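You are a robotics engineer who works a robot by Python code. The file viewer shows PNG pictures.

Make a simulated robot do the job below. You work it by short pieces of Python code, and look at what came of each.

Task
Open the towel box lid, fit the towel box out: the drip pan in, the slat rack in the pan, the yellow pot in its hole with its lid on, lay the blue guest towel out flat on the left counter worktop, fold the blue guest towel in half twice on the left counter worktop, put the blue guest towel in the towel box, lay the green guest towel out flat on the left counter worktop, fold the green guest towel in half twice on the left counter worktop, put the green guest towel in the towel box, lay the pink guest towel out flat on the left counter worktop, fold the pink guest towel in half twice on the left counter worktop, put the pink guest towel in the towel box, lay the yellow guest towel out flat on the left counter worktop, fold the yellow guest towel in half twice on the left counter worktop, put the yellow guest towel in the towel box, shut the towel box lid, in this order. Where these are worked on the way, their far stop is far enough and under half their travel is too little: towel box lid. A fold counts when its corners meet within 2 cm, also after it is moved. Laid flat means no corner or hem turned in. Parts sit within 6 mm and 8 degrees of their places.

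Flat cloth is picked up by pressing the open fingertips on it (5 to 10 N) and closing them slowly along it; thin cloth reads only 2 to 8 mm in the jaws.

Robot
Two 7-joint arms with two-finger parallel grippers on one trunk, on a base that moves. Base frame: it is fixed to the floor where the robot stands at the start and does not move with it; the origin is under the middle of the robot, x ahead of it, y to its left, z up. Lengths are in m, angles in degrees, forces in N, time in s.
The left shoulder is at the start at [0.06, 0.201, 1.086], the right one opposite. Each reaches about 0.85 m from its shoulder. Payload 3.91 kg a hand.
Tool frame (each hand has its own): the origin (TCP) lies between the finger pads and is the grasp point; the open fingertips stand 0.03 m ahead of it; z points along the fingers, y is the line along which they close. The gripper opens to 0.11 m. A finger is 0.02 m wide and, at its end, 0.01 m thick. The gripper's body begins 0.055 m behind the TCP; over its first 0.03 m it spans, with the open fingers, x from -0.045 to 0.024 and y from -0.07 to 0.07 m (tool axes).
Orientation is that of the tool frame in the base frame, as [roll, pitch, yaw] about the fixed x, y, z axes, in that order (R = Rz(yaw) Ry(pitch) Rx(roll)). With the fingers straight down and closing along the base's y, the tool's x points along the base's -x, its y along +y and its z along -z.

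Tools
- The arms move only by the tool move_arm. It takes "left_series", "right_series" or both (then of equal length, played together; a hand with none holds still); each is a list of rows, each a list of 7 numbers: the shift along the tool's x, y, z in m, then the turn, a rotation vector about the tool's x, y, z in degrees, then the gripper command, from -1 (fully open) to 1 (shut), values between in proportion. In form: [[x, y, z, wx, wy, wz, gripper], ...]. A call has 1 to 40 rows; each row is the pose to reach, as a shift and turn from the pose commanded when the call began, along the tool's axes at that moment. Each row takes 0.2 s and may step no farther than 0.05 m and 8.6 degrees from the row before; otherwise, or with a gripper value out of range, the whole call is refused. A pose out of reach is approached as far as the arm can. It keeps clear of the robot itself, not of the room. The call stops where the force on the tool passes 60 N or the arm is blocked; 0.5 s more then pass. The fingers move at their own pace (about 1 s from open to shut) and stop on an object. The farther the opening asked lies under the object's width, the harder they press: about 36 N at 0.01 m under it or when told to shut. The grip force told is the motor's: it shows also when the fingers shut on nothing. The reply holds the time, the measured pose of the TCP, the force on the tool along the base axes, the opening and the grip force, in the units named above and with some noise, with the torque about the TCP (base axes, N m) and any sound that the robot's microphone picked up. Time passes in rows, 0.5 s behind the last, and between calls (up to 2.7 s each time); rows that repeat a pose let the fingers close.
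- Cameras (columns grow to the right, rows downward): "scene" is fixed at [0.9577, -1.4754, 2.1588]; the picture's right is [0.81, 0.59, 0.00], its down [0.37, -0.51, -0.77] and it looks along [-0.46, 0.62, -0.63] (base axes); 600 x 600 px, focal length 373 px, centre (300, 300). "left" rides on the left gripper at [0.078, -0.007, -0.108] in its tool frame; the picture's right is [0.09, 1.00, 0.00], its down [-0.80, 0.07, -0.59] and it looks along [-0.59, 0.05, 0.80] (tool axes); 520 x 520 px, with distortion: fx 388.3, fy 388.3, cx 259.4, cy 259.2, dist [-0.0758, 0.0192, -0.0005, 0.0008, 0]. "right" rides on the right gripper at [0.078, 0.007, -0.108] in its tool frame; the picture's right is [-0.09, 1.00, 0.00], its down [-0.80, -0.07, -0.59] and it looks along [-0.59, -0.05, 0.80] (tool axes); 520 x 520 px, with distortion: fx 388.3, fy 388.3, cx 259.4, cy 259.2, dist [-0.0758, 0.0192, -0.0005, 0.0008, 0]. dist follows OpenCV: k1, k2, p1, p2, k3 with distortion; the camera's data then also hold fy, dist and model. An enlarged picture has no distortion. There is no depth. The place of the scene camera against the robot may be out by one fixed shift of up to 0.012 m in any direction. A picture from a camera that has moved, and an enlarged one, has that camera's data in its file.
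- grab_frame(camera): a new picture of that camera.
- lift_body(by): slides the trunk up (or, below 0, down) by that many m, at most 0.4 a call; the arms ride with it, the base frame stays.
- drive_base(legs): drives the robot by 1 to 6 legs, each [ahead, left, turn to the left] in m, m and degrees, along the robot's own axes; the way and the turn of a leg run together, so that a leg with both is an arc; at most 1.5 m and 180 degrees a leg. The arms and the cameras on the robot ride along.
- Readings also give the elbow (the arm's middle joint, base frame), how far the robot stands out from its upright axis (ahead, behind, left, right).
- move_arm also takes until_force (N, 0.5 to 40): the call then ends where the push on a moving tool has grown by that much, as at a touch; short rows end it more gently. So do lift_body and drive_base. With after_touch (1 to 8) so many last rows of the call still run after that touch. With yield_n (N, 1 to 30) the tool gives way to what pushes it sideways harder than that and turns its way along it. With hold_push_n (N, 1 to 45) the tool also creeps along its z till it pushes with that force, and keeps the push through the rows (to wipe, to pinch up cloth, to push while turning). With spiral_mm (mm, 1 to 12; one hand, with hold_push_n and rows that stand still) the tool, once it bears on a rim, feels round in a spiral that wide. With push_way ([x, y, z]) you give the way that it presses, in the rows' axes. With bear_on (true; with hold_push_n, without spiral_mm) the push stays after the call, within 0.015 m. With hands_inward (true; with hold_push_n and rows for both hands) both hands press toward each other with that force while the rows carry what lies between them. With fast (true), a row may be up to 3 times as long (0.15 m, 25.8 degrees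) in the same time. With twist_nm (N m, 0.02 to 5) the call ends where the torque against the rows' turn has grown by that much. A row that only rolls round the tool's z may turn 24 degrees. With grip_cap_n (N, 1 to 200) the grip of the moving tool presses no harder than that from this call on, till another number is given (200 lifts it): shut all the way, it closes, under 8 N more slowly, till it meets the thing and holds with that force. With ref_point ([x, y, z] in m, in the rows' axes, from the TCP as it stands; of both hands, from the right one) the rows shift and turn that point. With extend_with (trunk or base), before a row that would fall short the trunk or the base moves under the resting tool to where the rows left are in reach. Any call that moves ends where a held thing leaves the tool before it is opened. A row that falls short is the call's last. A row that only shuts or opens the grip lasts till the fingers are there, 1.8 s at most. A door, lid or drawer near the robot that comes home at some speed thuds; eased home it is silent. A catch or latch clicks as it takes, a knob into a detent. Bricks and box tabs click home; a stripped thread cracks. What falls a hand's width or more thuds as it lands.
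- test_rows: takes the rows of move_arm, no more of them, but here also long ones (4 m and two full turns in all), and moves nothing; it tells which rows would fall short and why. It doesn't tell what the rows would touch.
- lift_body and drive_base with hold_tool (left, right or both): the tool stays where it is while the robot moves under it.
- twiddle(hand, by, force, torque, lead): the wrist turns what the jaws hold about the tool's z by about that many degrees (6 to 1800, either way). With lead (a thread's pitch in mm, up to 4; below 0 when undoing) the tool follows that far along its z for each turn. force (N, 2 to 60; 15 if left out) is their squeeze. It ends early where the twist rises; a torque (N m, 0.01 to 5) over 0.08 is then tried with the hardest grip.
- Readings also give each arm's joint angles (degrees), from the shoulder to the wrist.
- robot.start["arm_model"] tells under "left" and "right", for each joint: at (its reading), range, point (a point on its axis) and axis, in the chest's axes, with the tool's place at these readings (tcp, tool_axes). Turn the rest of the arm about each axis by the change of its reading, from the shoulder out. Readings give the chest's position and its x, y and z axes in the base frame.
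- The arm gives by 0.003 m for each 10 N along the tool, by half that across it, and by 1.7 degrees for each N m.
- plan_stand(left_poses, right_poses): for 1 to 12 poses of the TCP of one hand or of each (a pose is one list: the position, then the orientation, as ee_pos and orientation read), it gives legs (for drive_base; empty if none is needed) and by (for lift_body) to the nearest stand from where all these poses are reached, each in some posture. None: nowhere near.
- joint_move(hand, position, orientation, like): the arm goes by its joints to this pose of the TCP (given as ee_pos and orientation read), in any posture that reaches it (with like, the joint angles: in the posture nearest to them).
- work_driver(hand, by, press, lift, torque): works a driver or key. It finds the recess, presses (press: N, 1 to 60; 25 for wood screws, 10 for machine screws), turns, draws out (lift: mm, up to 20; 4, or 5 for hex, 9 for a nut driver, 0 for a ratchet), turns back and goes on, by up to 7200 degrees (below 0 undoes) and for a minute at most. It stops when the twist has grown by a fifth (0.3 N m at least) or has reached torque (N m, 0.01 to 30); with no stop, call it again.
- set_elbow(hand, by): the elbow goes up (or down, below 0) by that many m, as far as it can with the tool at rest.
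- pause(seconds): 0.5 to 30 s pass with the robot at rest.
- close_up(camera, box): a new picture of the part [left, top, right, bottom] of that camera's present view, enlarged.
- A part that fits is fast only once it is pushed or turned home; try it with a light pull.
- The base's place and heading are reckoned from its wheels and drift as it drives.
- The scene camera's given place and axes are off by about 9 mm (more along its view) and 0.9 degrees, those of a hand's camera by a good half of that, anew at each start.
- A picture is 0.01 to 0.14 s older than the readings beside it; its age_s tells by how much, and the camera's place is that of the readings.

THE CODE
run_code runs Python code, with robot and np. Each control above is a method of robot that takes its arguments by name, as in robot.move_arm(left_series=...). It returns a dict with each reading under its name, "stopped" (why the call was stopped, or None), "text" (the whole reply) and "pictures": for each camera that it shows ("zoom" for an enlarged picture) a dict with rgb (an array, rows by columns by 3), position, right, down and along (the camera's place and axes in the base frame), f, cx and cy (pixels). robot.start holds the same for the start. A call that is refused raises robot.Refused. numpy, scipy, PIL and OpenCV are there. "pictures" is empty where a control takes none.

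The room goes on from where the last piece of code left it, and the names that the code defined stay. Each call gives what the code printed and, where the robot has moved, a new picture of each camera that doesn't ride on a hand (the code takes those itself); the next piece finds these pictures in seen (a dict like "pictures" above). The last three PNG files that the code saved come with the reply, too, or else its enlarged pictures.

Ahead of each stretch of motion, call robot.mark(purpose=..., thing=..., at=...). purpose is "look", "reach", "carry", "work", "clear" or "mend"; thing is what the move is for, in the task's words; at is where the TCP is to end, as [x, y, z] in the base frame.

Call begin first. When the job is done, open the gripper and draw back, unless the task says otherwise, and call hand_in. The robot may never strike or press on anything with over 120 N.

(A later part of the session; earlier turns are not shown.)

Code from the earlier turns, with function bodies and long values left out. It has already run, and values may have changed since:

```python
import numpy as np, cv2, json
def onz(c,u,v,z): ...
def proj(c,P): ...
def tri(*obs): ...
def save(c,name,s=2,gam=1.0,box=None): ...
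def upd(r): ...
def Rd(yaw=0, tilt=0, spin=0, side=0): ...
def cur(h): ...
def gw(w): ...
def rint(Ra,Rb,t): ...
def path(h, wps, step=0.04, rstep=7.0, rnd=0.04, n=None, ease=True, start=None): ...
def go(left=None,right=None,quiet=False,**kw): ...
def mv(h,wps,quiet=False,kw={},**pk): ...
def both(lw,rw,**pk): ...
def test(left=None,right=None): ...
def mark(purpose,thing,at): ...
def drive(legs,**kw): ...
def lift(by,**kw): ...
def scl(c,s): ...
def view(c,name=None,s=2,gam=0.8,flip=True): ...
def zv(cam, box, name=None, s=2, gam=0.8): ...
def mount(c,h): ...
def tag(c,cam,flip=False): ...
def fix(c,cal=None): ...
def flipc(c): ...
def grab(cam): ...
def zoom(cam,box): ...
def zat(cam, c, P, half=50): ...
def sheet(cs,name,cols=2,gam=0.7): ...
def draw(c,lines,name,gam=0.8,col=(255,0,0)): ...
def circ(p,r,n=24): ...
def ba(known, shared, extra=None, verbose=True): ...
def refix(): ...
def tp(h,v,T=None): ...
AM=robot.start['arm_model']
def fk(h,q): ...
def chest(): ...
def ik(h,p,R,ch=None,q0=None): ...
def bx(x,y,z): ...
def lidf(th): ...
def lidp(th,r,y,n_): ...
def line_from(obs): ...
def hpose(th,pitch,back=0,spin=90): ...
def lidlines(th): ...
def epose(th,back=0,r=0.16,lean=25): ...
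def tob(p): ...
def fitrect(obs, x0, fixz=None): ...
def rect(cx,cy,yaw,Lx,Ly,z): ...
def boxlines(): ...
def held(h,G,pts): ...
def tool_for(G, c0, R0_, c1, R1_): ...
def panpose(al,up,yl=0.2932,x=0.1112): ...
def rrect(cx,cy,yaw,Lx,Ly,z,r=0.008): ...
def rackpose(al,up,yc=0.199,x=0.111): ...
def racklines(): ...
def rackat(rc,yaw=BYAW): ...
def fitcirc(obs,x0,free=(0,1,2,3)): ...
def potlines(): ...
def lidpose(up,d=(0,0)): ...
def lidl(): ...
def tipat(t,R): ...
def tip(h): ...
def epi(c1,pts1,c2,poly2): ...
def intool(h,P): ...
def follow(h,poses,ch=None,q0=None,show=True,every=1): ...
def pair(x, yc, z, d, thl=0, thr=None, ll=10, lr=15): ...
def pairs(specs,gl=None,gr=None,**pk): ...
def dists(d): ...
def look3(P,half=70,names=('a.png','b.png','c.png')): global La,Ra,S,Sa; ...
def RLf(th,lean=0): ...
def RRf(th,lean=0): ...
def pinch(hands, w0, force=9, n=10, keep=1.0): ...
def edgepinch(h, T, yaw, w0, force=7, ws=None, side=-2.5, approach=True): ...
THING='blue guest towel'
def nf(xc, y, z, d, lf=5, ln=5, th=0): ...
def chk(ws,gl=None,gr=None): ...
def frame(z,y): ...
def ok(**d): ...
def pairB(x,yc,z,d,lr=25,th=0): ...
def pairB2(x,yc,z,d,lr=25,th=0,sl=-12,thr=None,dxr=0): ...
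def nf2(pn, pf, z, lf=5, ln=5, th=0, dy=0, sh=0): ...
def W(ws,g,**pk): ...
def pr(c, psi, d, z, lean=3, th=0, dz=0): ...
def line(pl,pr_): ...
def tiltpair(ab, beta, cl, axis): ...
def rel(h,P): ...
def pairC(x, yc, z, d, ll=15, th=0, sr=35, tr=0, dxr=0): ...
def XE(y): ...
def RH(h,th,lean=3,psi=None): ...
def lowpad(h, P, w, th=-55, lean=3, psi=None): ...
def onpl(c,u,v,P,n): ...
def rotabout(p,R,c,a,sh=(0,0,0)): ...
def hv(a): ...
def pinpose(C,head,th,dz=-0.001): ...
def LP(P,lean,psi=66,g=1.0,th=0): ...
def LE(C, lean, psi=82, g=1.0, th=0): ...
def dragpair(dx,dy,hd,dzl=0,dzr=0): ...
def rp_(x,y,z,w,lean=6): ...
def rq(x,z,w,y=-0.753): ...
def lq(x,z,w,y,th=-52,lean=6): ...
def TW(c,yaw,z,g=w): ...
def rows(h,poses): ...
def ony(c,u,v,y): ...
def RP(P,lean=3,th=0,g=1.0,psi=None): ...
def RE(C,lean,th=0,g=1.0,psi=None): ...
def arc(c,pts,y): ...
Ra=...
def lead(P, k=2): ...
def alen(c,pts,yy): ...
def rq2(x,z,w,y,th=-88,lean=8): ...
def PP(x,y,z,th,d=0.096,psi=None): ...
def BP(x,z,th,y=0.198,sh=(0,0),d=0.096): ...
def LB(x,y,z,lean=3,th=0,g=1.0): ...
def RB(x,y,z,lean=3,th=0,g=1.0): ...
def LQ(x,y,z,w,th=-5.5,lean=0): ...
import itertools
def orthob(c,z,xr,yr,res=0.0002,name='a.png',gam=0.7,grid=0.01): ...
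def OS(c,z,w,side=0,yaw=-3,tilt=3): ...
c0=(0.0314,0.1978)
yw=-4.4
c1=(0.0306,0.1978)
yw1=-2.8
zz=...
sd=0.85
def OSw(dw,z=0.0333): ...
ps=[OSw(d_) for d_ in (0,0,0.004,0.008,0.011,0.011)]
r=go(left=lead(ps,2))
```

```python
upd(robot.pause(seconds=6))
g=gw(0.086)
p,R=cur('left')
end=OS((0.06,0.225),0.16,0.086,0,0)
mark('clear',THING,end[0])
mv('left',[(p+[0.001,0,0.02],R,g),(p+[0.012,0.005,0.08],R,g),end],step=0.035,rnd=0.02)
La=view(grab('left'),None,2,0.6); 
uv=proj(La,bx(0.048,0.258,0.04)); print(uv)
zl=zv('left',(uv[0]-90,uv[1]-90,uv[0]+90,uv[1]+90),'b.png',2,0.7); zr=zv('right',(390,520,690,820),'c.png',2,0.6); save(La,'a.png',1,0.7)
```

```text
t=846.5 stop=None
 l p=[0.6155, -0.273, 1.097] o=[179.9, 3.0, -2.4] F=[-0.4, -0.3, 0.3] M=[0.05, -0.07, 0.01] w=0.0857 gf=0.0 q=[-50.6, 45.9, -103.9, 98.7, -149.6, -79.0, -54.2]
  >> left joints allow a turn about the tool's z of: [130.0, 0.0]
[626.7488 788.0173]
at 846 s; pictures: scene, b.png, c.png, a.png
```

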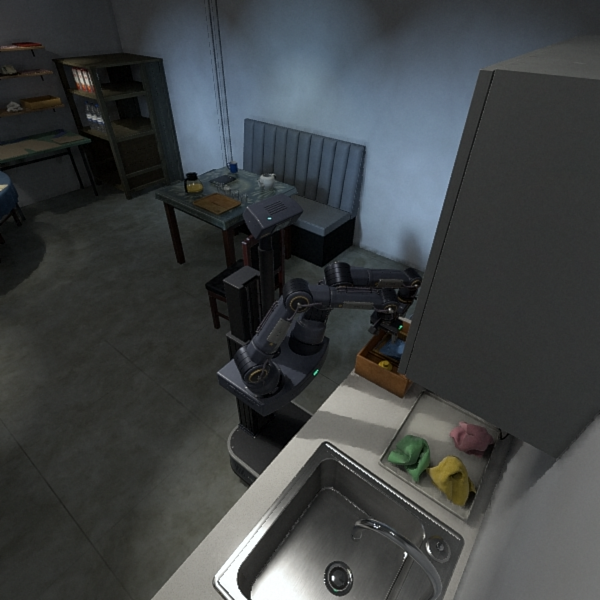

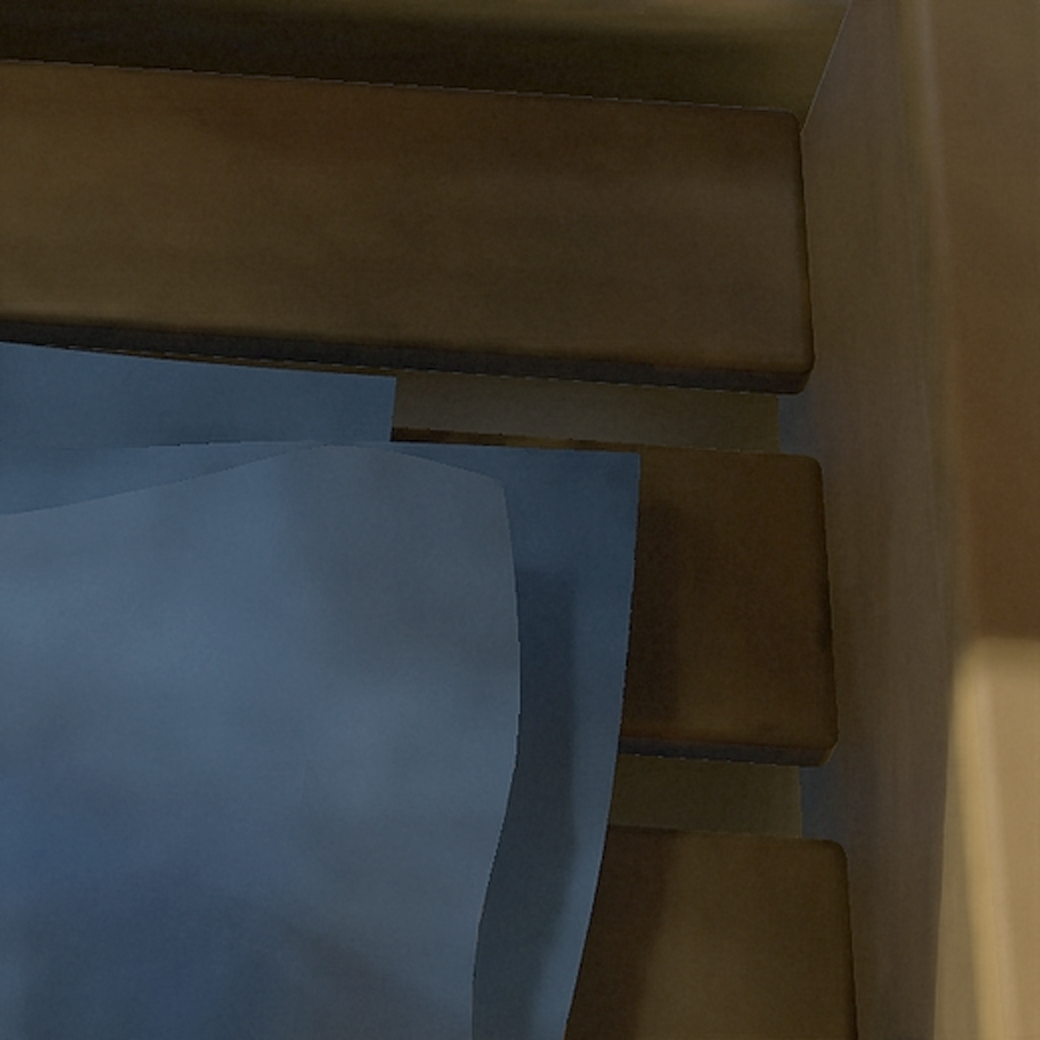

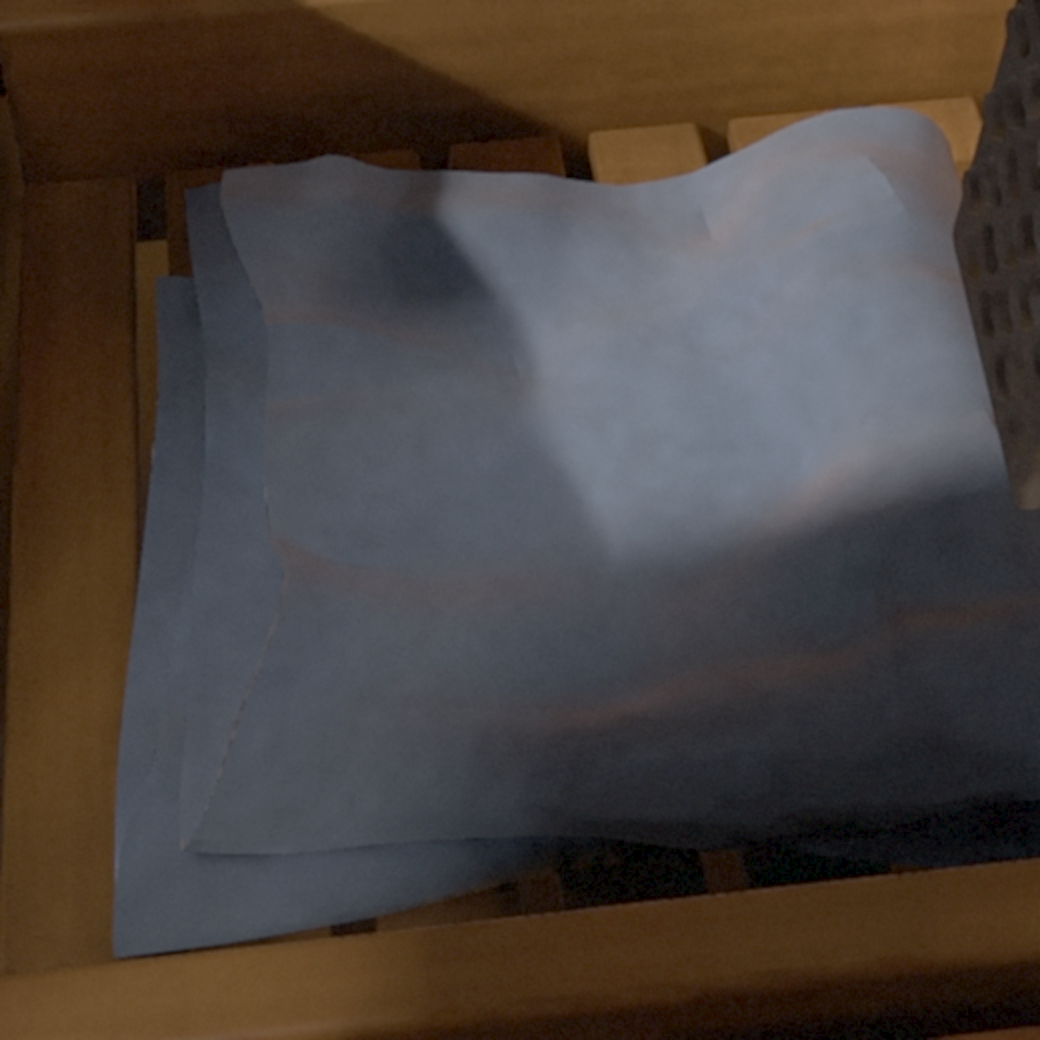

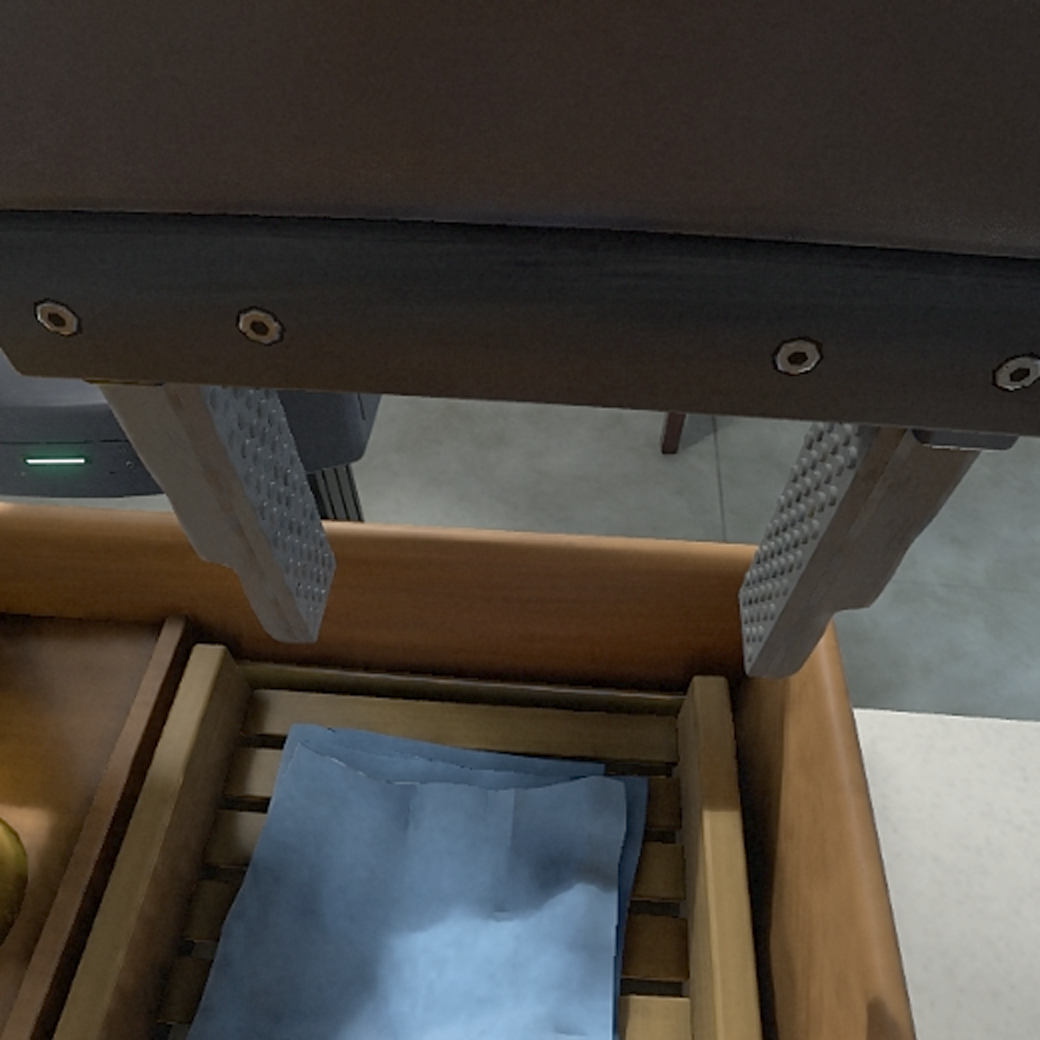

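```python
pts={'A':((505,485),(222,171)),'B':((640,454),(185,189)),'D':((397,378),(156,277))}
Q={}
for k,(a,b) in pts.items():
    p,res=tri((zl,*a),(zr,*b)); Q[k]=tob(p); print(k,Q[k].round(4),res)
for a,b in itertools.combinations(Q,2): print(a,b,round(np.linalg.norm(Q[a]-Q[b])*1000,1),round(np.linalg.norm((Q[a]-Q[b])[:2])*1000,1))
print([tob(onz(zl,*uv,bx(0,0,0.037)[2])).round(4) for uv in [(640,454),(637,520),(630,620)]])
S=grab('scene'); Sa=view(zat('scene',S,[0.9,-0.69,0.95],55),'a.png',2,0.6,flip=False)
Sb=view(zat('scene',S,[0.98,-0.62,0.95],75),'b.png',2,0.6,flip=False)
```

```text
A [0.0506 0.2554 0.0517] [0.0001, 0.0001]
B [0.0439 0.2647 0.0402] [0.0004, 0.0004]
D [0.0388 0.2504 0.0359] [0.0005, 0.0005]
A B 16.2 11.4
A D 20.3 12.8
B D 15.7 15.1
[array([0.0422, 0.2652, 0.037 ]), array([0.0463, 0.265 , 0.037 ]), array([0.0523, 0.2644, 0.037 ])]
at 846 s; pictures: a.png, b.png
```

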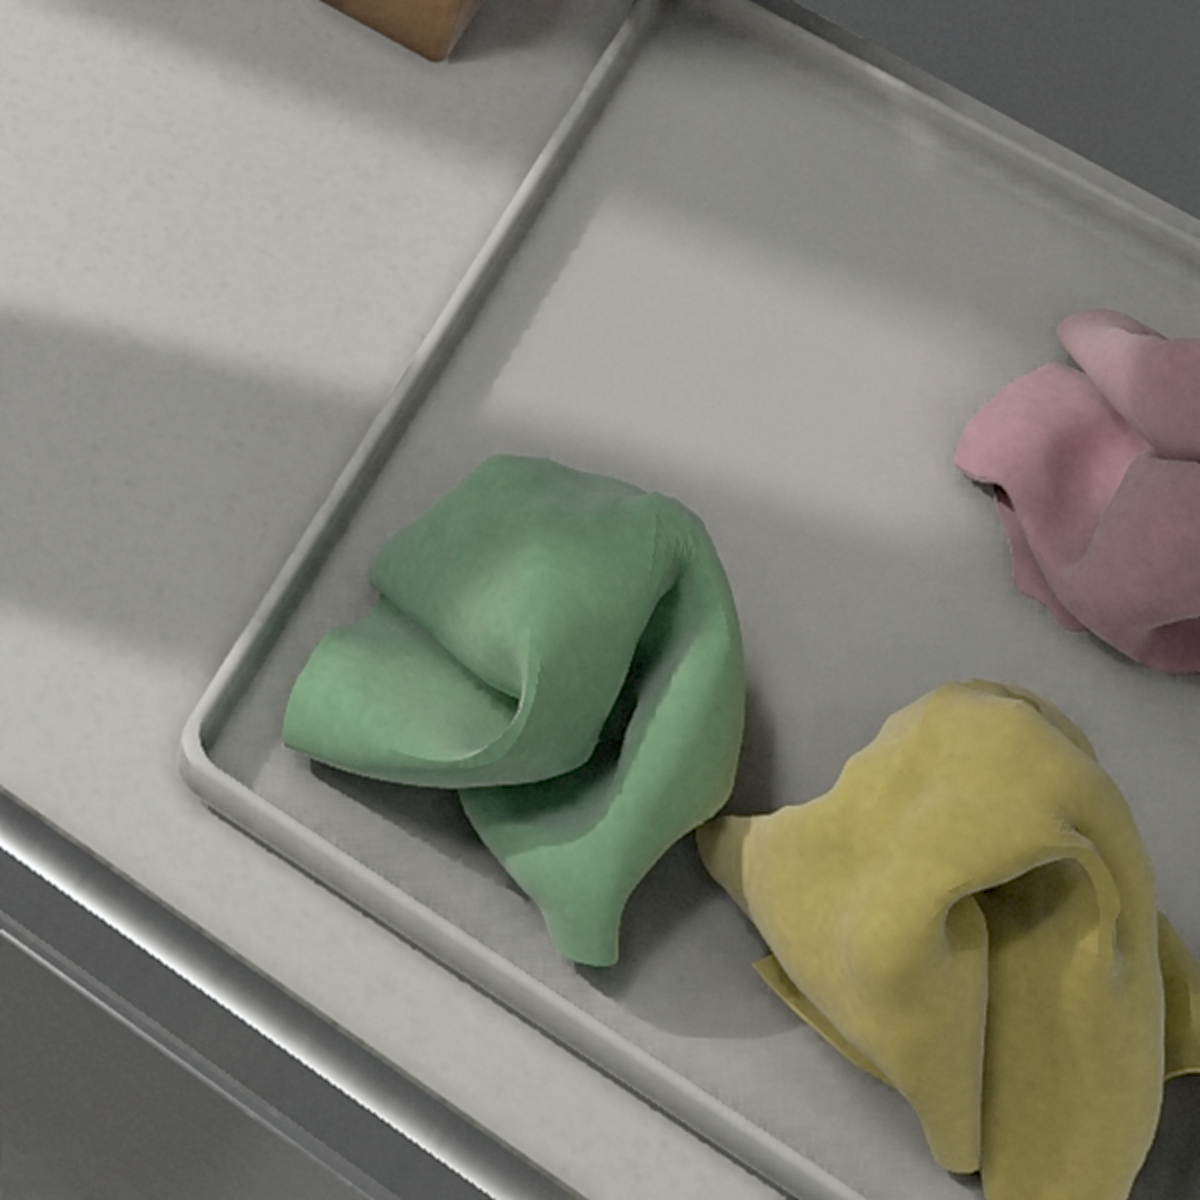

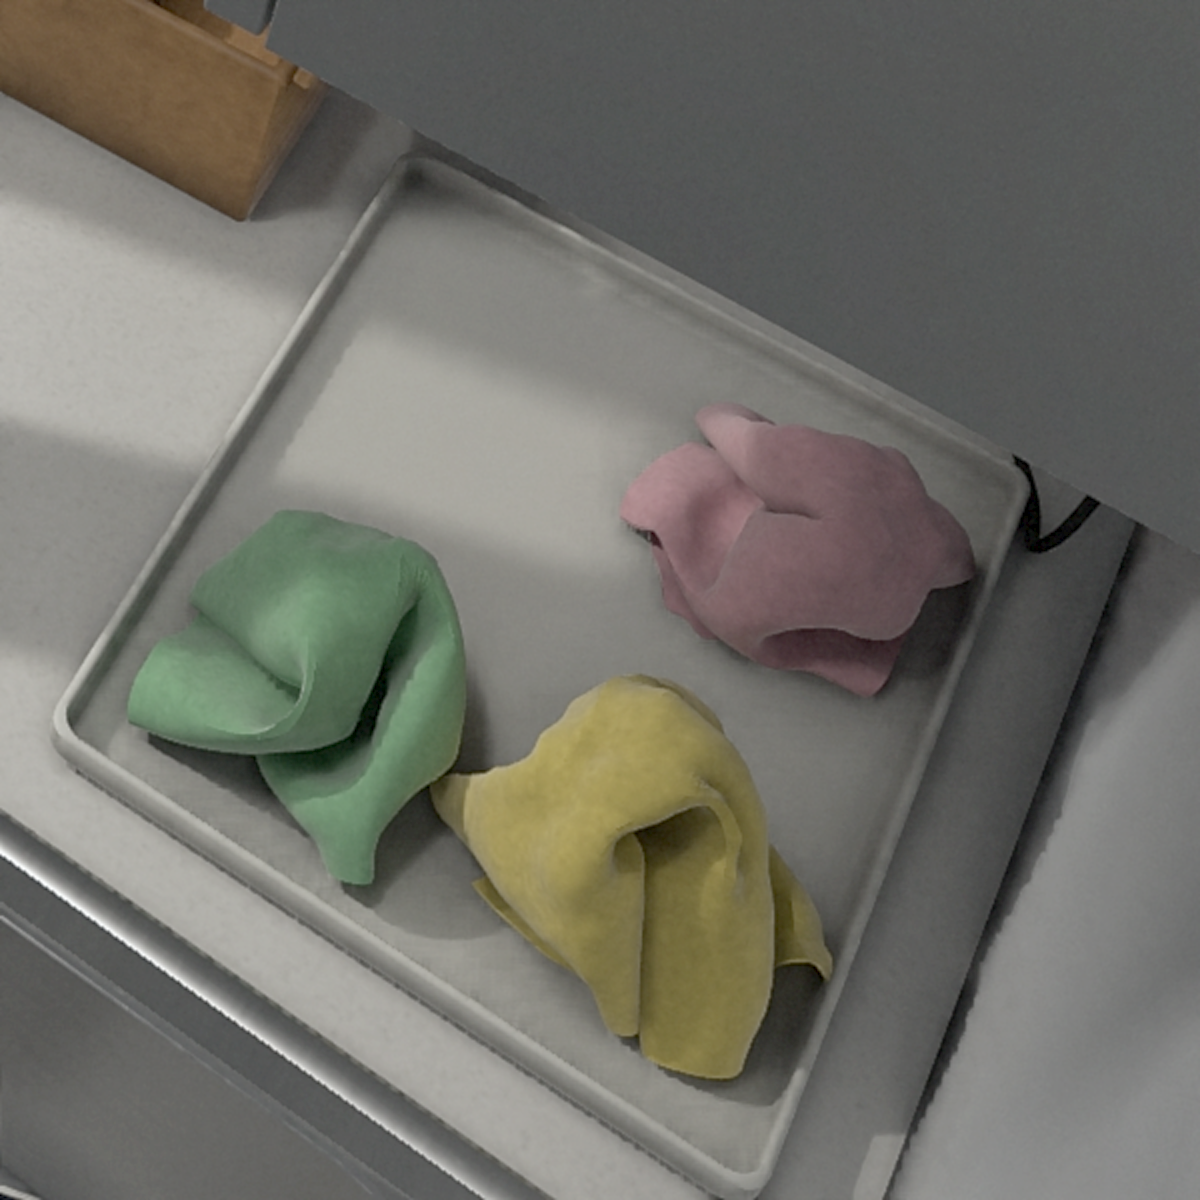

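```python
THING='green guest towel'
Rr=Rd(15,32); pr_=tipat([0.77,-0.75,1.07],Rr)
mark('reach',THING,pr_)
drive([[0.0,-0.163,0]])
Rl=Rd(-100,20,0); pl_=tipat([0.66,-0.56,1.17],Rl)
for Rl in (Rd(-45,25),Rd(-60,30)):
    pl_=tipat([0.68,-0.58,1.13],Rl)
    d=both([(pl_,Rl,gw(0.04))],[(pr_,Rr,gw(0.04))]); rr=test(**d); print(len(d['left']))
print(AM['left']['range'],AM['right']['range'])
```

```text
t=848.9 stop=None
 l p=[0.6095, -0.4341, 1.0972] o=[180.0, 3.0, -2.5] F=[-0.1, 0.0, 0.4] M=[0.0, -0.03, 0.02] w=0.0857 gf=0.0 q=[-50.6, 45.9, -103.9, 98.7, -149.6, -79.0, -54.2]
 r p=[0.6172, -0.5972, 1.1365] o=[179.9, 14.2, -92.4] F=[0.5, 0.6, -0.1] M=[-0.1, 0.08, 0.02] w=0.0608 gf=0.0 q=[-62.4, 46.8, -22.0, 67.8, 12.4, 72.4, -47.7]
[0.214, -0.7725, -2.3] [0.49, 0.29, 0.41, 0.3] [0.2152, -0.7728, 1.0862]
every row is in reach
22
every row is in reach
20
[[-129.0, 129.0], [-84.0, 118.0], [-147.0, 147.0], [2.0, 152.0], [-164.0, 164.0], [-115.0, 115.0], [-172.0, 172.0]] [[-129.0, 129.0], [-84.0, 118.0], [-147.0, 147.0], [2.0, 152.0], [-164.0, 164.0], [-115.0, 115.0], [-172.0, 172.0]]
at 849 s; pictures: scene
```

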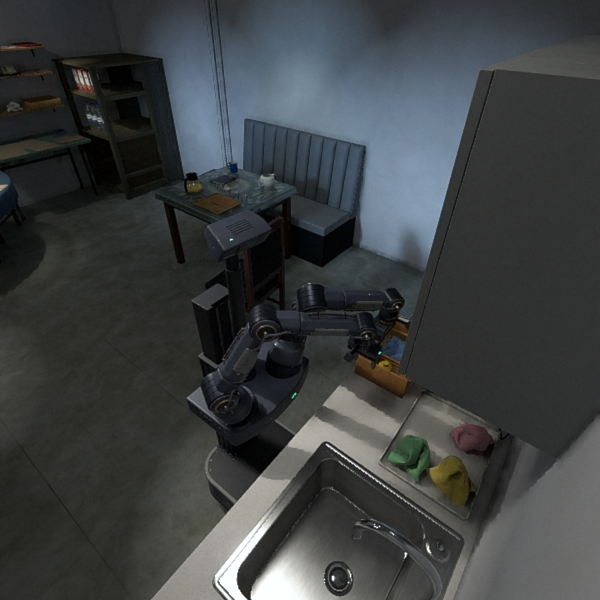

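```python
r=go(**d)
look3([0.89,-0.70,0.95],55)
def zP(cam,c,P,half,name,gam=0.7):
    uv=proj(c,np.array(P,float)); u=np.clip(uv[0],half,1040-half); v=np.clip(uv[1],half,1040-half)
    return zv(cam,(u-half,v-half,u+half,v+half),name,2,gam)
zl=zP('left',La,[0.88,-0.71,0.95],220,'b.png',0.8); zr=zP('right',Ra,[0.88,-0.71,0.95],260,'c.png',0.6)
```

```text
t=853.8 stop=None
 l p=[0.6724, -0.5667, 1.1557] o=[-179.9, 30.1, 119.9] F=[-0.4, 0.4, 0.2] M=[-0.03, -0.05, 0.02] w=0.0407 gf=0.0 q=[-56.3, 53.1, -111.5, 97.2, -114.3, -97.4, 69.2]
 r p=[0.7541, -0.7544, 1.0958] o=[-179.8, 32.2, -165.0] F=[0.6, 0.4, -0.7] M=[-0.06, 0.05, -0.04] w=0.0407 gf=0.0 q=[-66.1, 44.8, -49.2, 88.7, 14.7, 35.8, 0.4]
  >> left joints allow a turn about the tool's z of: [270.0, -10.0] | right joints allow a turn about the tool's z of: [10.0, -210.0]
at 854 s; pictures: scene, a.png, b.png, c.png
```

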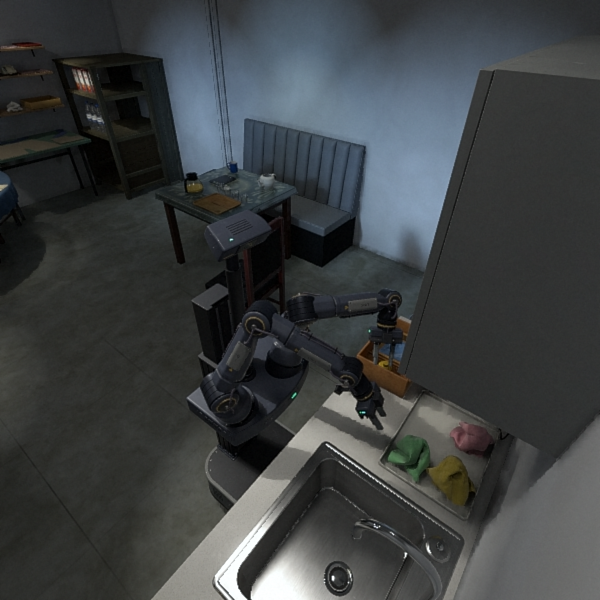

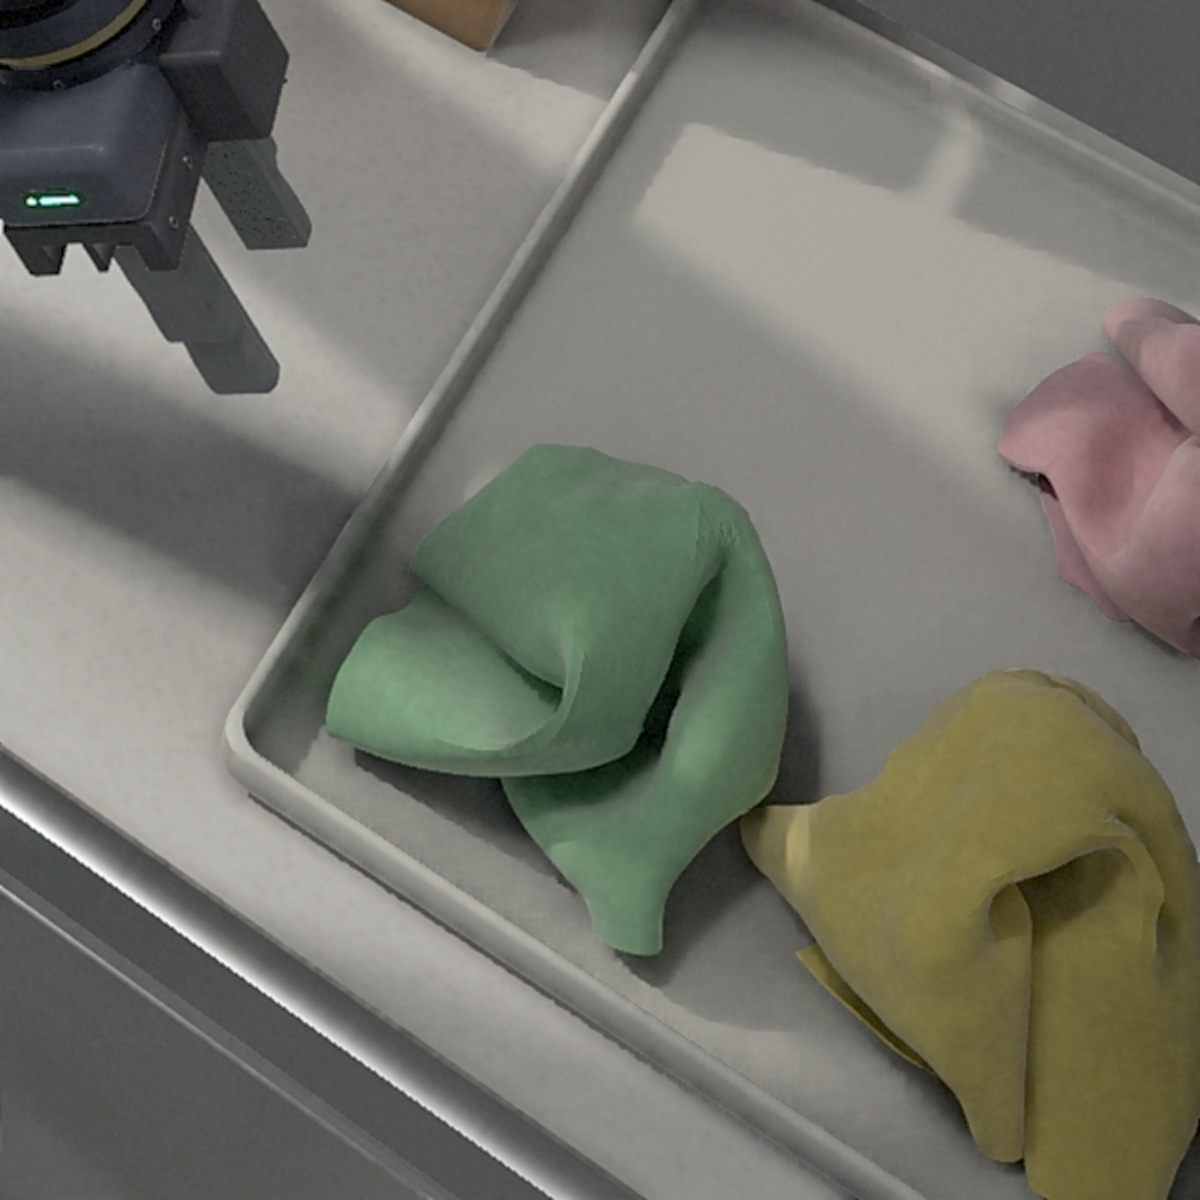

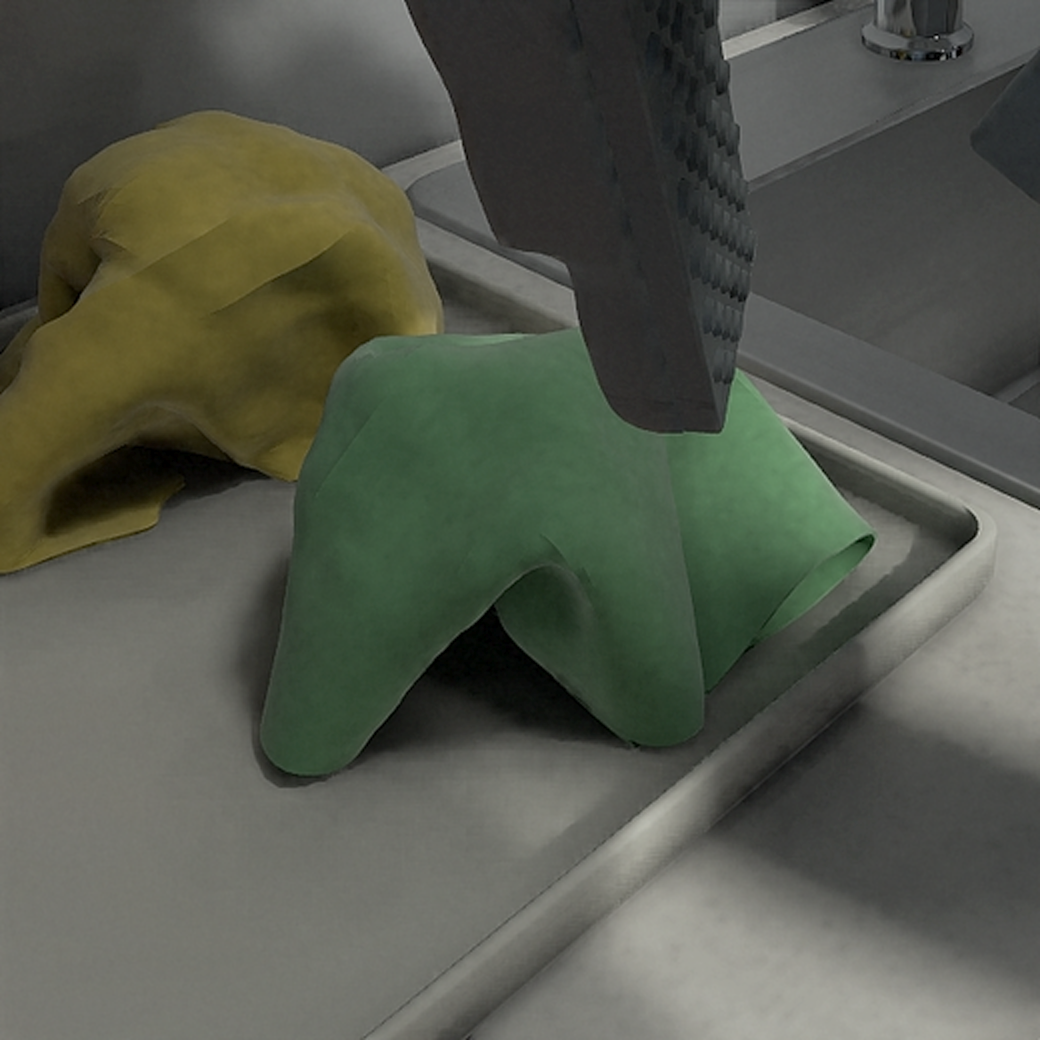

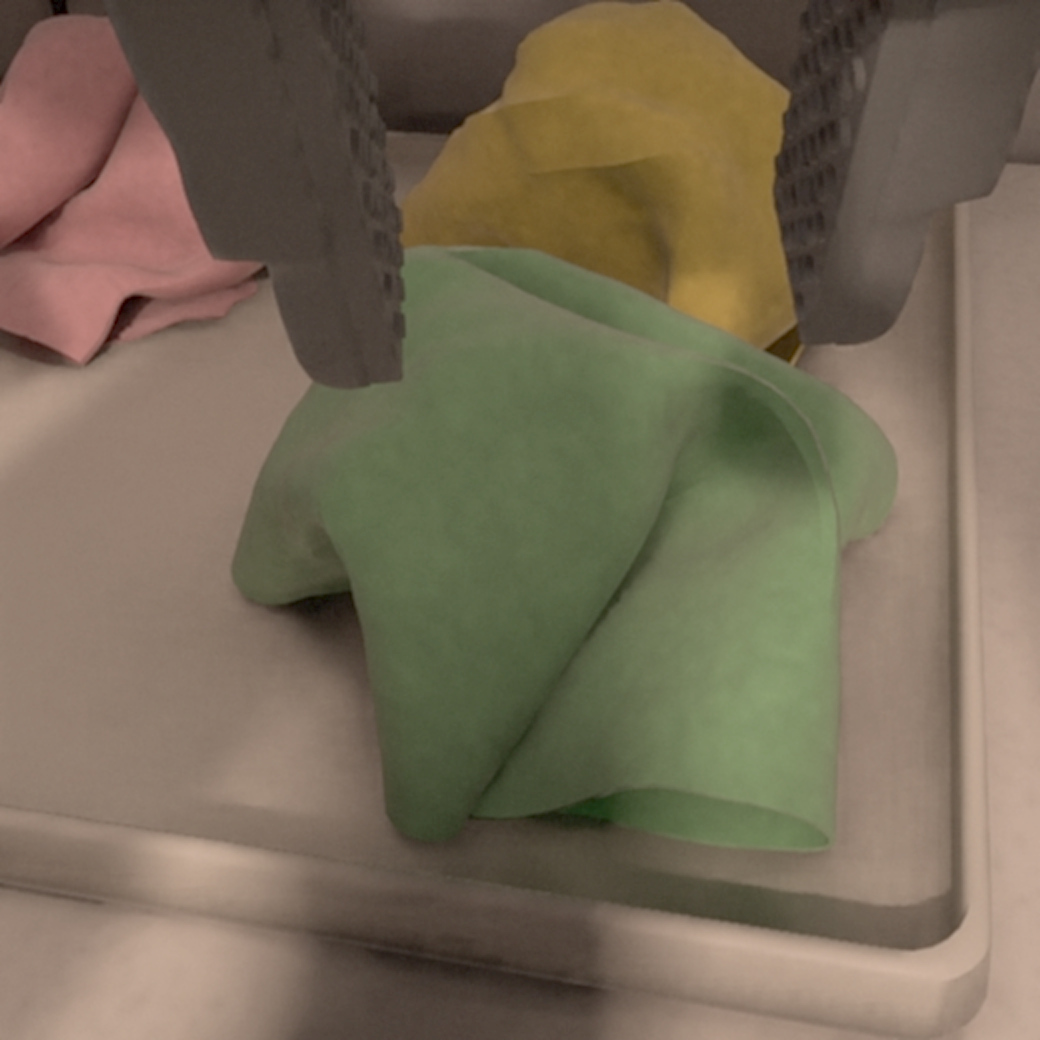

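```python
for nm,a,b in [('front leg end',(668,742),(425,835)),('left leg end',(300,772),(250,598)),('tube tip',(874,540),(830,848)),('top',(375,342),(440,250))]:
    print(nm,tri((zl,*a),(zr,*b)))
for uv in [(635,950),(335,725),(412,565),(545,448)]:
    print(uv,[onz(Sa,*uv,z_).round(3) for z_ in (0.92,0.94,0.96)])
z2=zv('right',(380,780,560,960),'a.png',2,0.5)
z3=zP('left',La,[0.83,-0.69,0.92],80,'b.png',0.5)
```

```text
front leg end (array([ 0.8291, -0.7001,  0.9131]), [0.0004, 0.0004])
left leg end (array([ 0.8855, -0.6424,  0.9146]), [0.0006, 0.0006])
tube tip (array([ 0.8253, -0.7756,  0.9271]), [0.0002, 0.0002])
top (array([ 0.9066, -0.6888,  0.9961]), [0.0005, 0.0005])
(635, 950) [array([ 0.94 , -0.781,  0.92 ]), array([ 0.941, -0.792,  0.94 ]), array([ 0.941, -0.803,  0.96 ])]
(335, 725) [array([ 0.837, -0.77 ,  0.92 ]), array([ 0.839, -0.782,  0.94 ]), array([ 0.841, -0.793,  0.96 ])]
(412, 565) [array([ 0.833, -0.706,  0.92 ]), array([ 0.835, -0.719,  0.94 ]), array([ 0.837, -0.731,  0.96 ])]
(545, 448) [array([ 0.851, -0.642,  0.92 ]), array([ 0.853, -0.655,  0.94 ]), array([ 0.855, -0.669,  0.96 ])]
at 854 s; pictures: a.png, b.png
```

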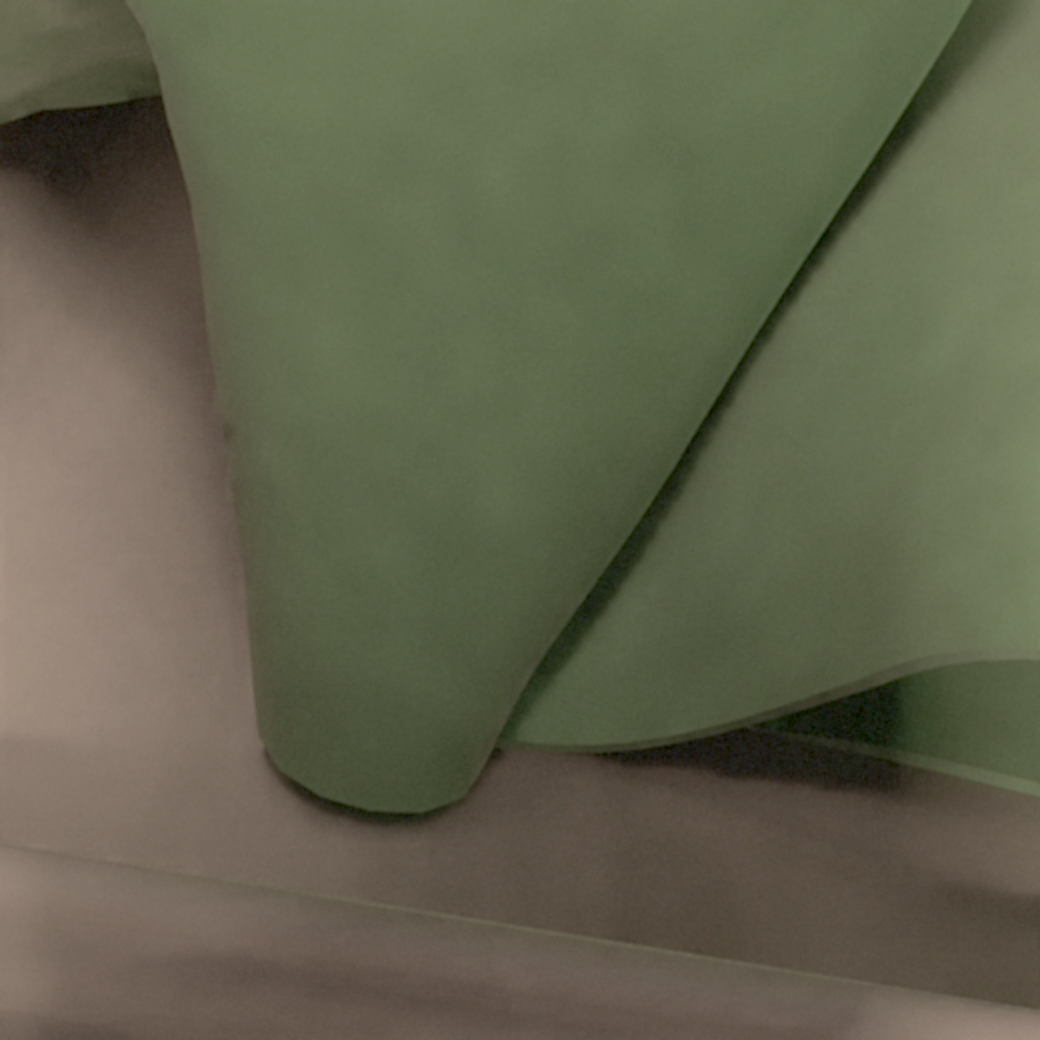

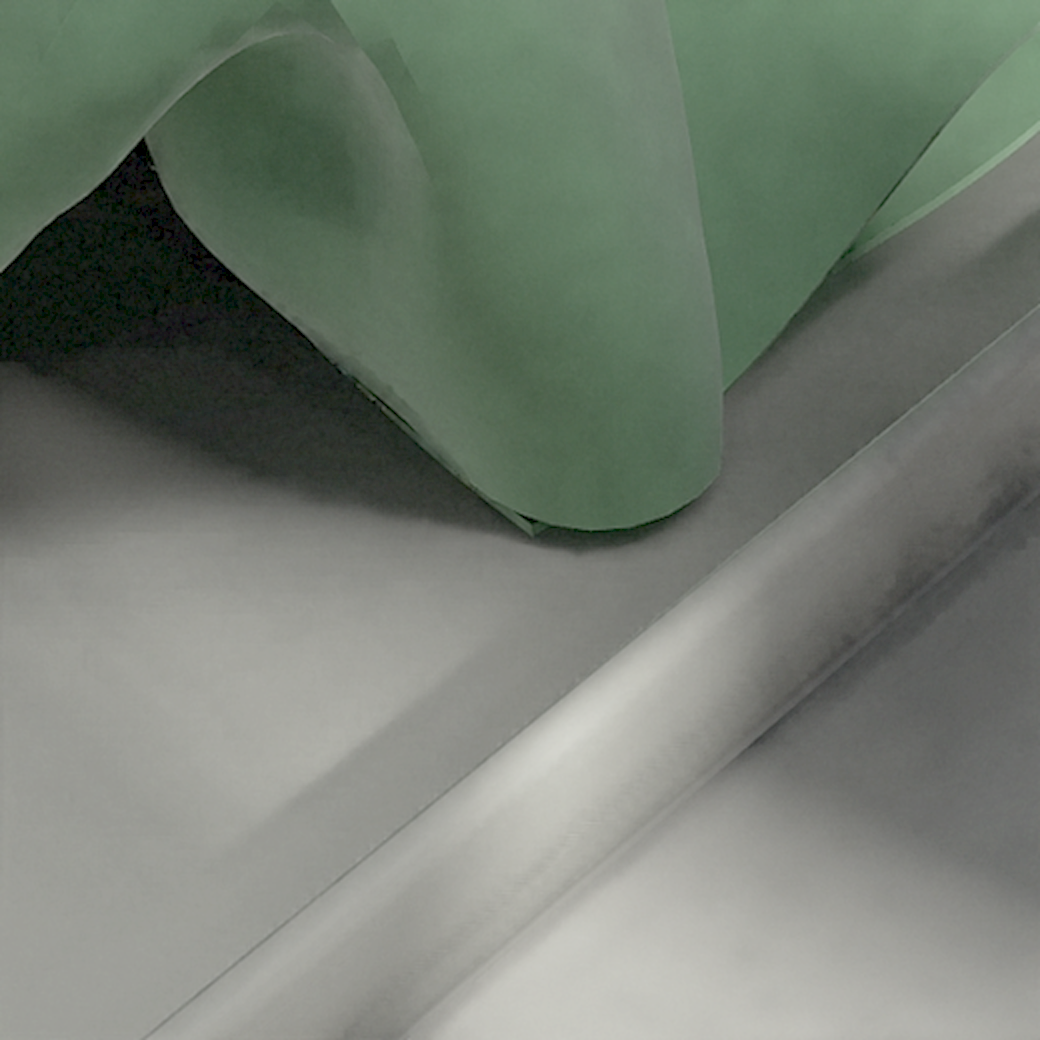

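```python
z3=zP('left',La,[0.83,-0.745,0.93],75,'b.png',0.6)
z2=zv('right',(480,760,720,1000),'a.png',2,0.5)
```

```text
at 854 s; pictures: b.png, a.png
```

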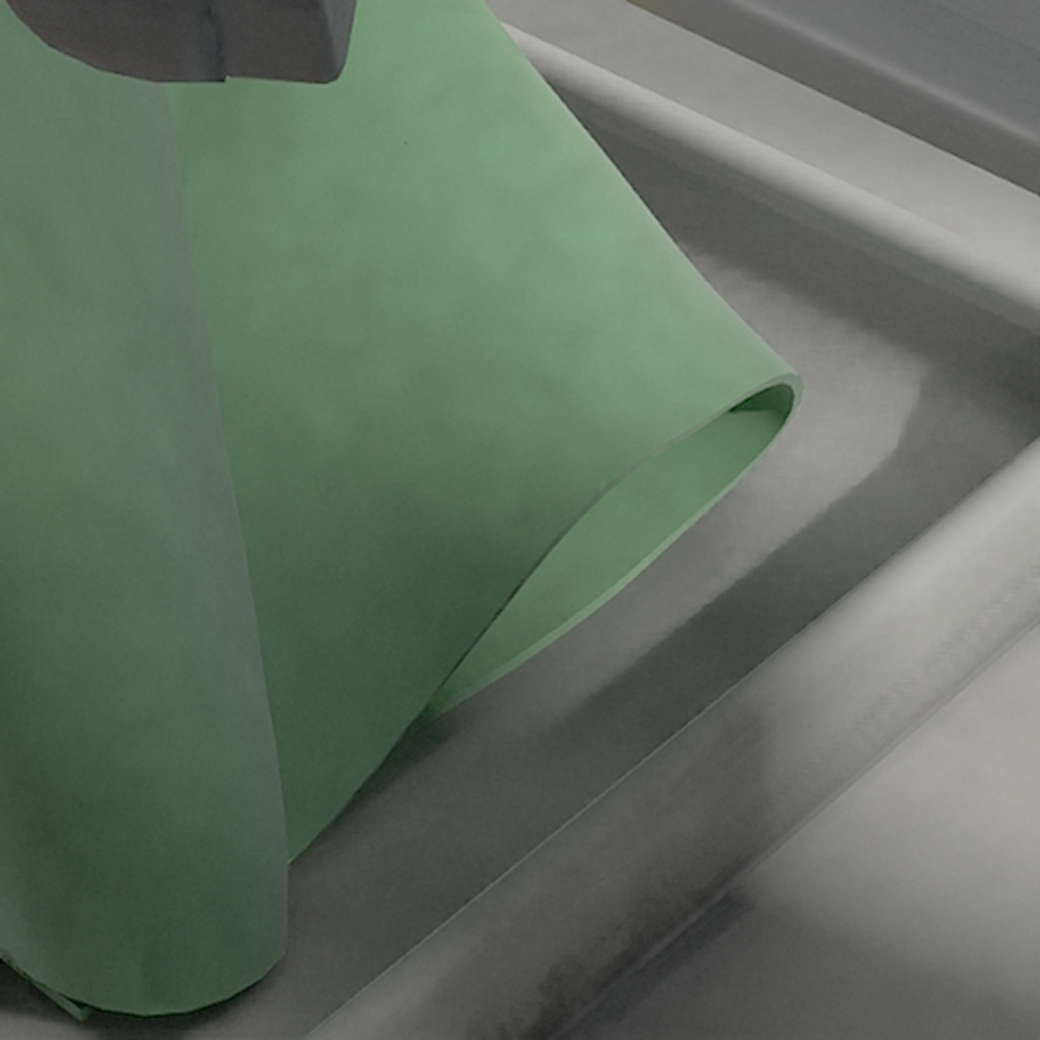

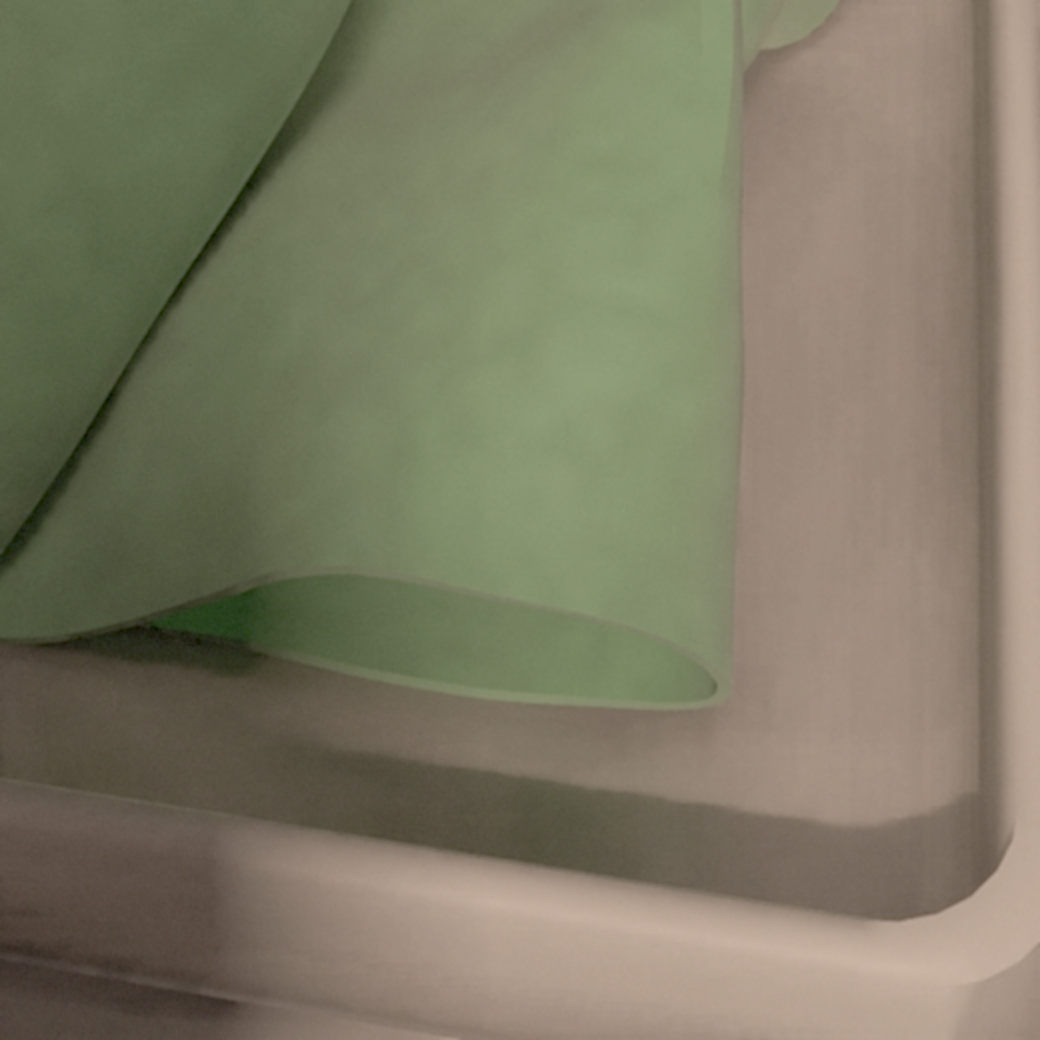

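```python
print('upper'); U=epi(z2,[(690,650),(600,612),(480,585),(350,570),(260,580),(150,620),(40,640)],z3,[(800,378),(740,400),(660,448),(600,492),(540,565),(490,630),(420,715),(350,800),(290,865)])
print('lower'); Lw=epi(z2,[(680,706),(560,702),(440,688),(320,662),(200,638)],z3,[(800,400),(760,460),(690,525),(600,605),(510,665),(430,715)])
print(onz(z3,80,1018,0.914))
```

```text
upper
(690, 650) [677. 438.] [ 0.836  -0.7727  0.9202] [0.0003, 0.0003]
(600, 612) [704. 422.] [ 0.8283 -0.7654  0.9307] [0.0011, 0.0011]
(480, 585) [710. 418.] [ 0.8212 -0.7563  0.9399] [0.0012, 0.0012]
(350, 570) [663. 446.] [ 0.8183 -0.7463  0.9438] [0.0007, 0.0007]
(260, 580) [748. 397.] [ 0.8062 -0.7417  0.9563] [0.0, 0.0]
(150, 620) [476. 648.] [ 0.8228 -0.7287  0.9318] [0.0, 0.0]
(40, 640) [384. 759.] [ 0.8239 -0.7187  0.9268] [0.0, 0.0]
lower
(680, 706) [796. 406.] [ 0.8228 -0.7723  0.9295] [0.0, 0.0]
(560, 702) [771. 443.] [ 0.8187 -0.763   0.9331] [0.0, 0.0]
(440, 688) [755. 464.] [ 0.8139 -0.754   0.9386] [0.0, 0.0]
(320, 662) [761. 458.] [ 0.8075 -0.7458  0.9473] [0.0, 0.0]
(200, 638) [761. 458.] [ 0.8019 -0.7378  0.9547] [0.0, 0.0]
[ 0.8332 -0.6934  0.914 ]
at 854 s; pictures: none, as the robot has not moved
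```

```python
def Rzy(z,y):
    z=np.array(z,float); z/=np.linalg.norm(z); y=np.array(y,float); y=y-z*(y@z); y/=np.linalg.norm(y); return np.stack([np.cross(y,z),y,z],1)
print(tri((z2,742,340),(z3,590,115)),tri((z2,738,550),(z3,700,270)))
Rg=Rzy([0.2,0.8,-0.56],[-0.7,0,0.7]); print(Rg)
Tg=np.array([0.840,-0.764,0.942])
pre=tipat(Tg-0.04*Rg[:,2],Rg)
p0,R0=cur('right')
P=path('right',[(tipat([0.80,-0.82,1.02],rint(R0,Rg,0.65)),rint(R0,Rg,0.65),gw(0.032)),(pre,Rg,gw(0.032))],step=0.035)
rr=test(right=P)
if 'every row' in rr['text']:
    mark('reach',THING,tipat(Tg,Rg)); go(right=P); look3([0.84,-0.77,0.95],40); zl=zP('left',La,Tg,120,'b.png',0.7)
```

```text
(array([ 0.8483, -0.7766,  0.9454]), [0.0013, 0.0013]) (array([ 0.8359, -0.7767,  0.9344]), [0.0011, 0.0011])
[[-0.6738 -0.7111  0.2006]
 [-0.3032  0.5137  0.8026]
 [-0.6738  0.4799 -0.5618]]
every row is in reach
t=856.8 stop=None
 r p=[0.8259, -0.8196, 0.9819] o=[139.5, 42.2, -155.8] F=[0.1, 0.6, -0.7] M=[0.0, 0.01, 0.0] w=0.0338 gf=0.1 q=[-0.7, 53.6, 1.8, 74.7, 45.8, 49.0, -73.2]
  >> right joints allow a turn about the tool's z of: [250.0, -160.0]
at 857 s; pictures: scene, a.png, c.png, b.png
```

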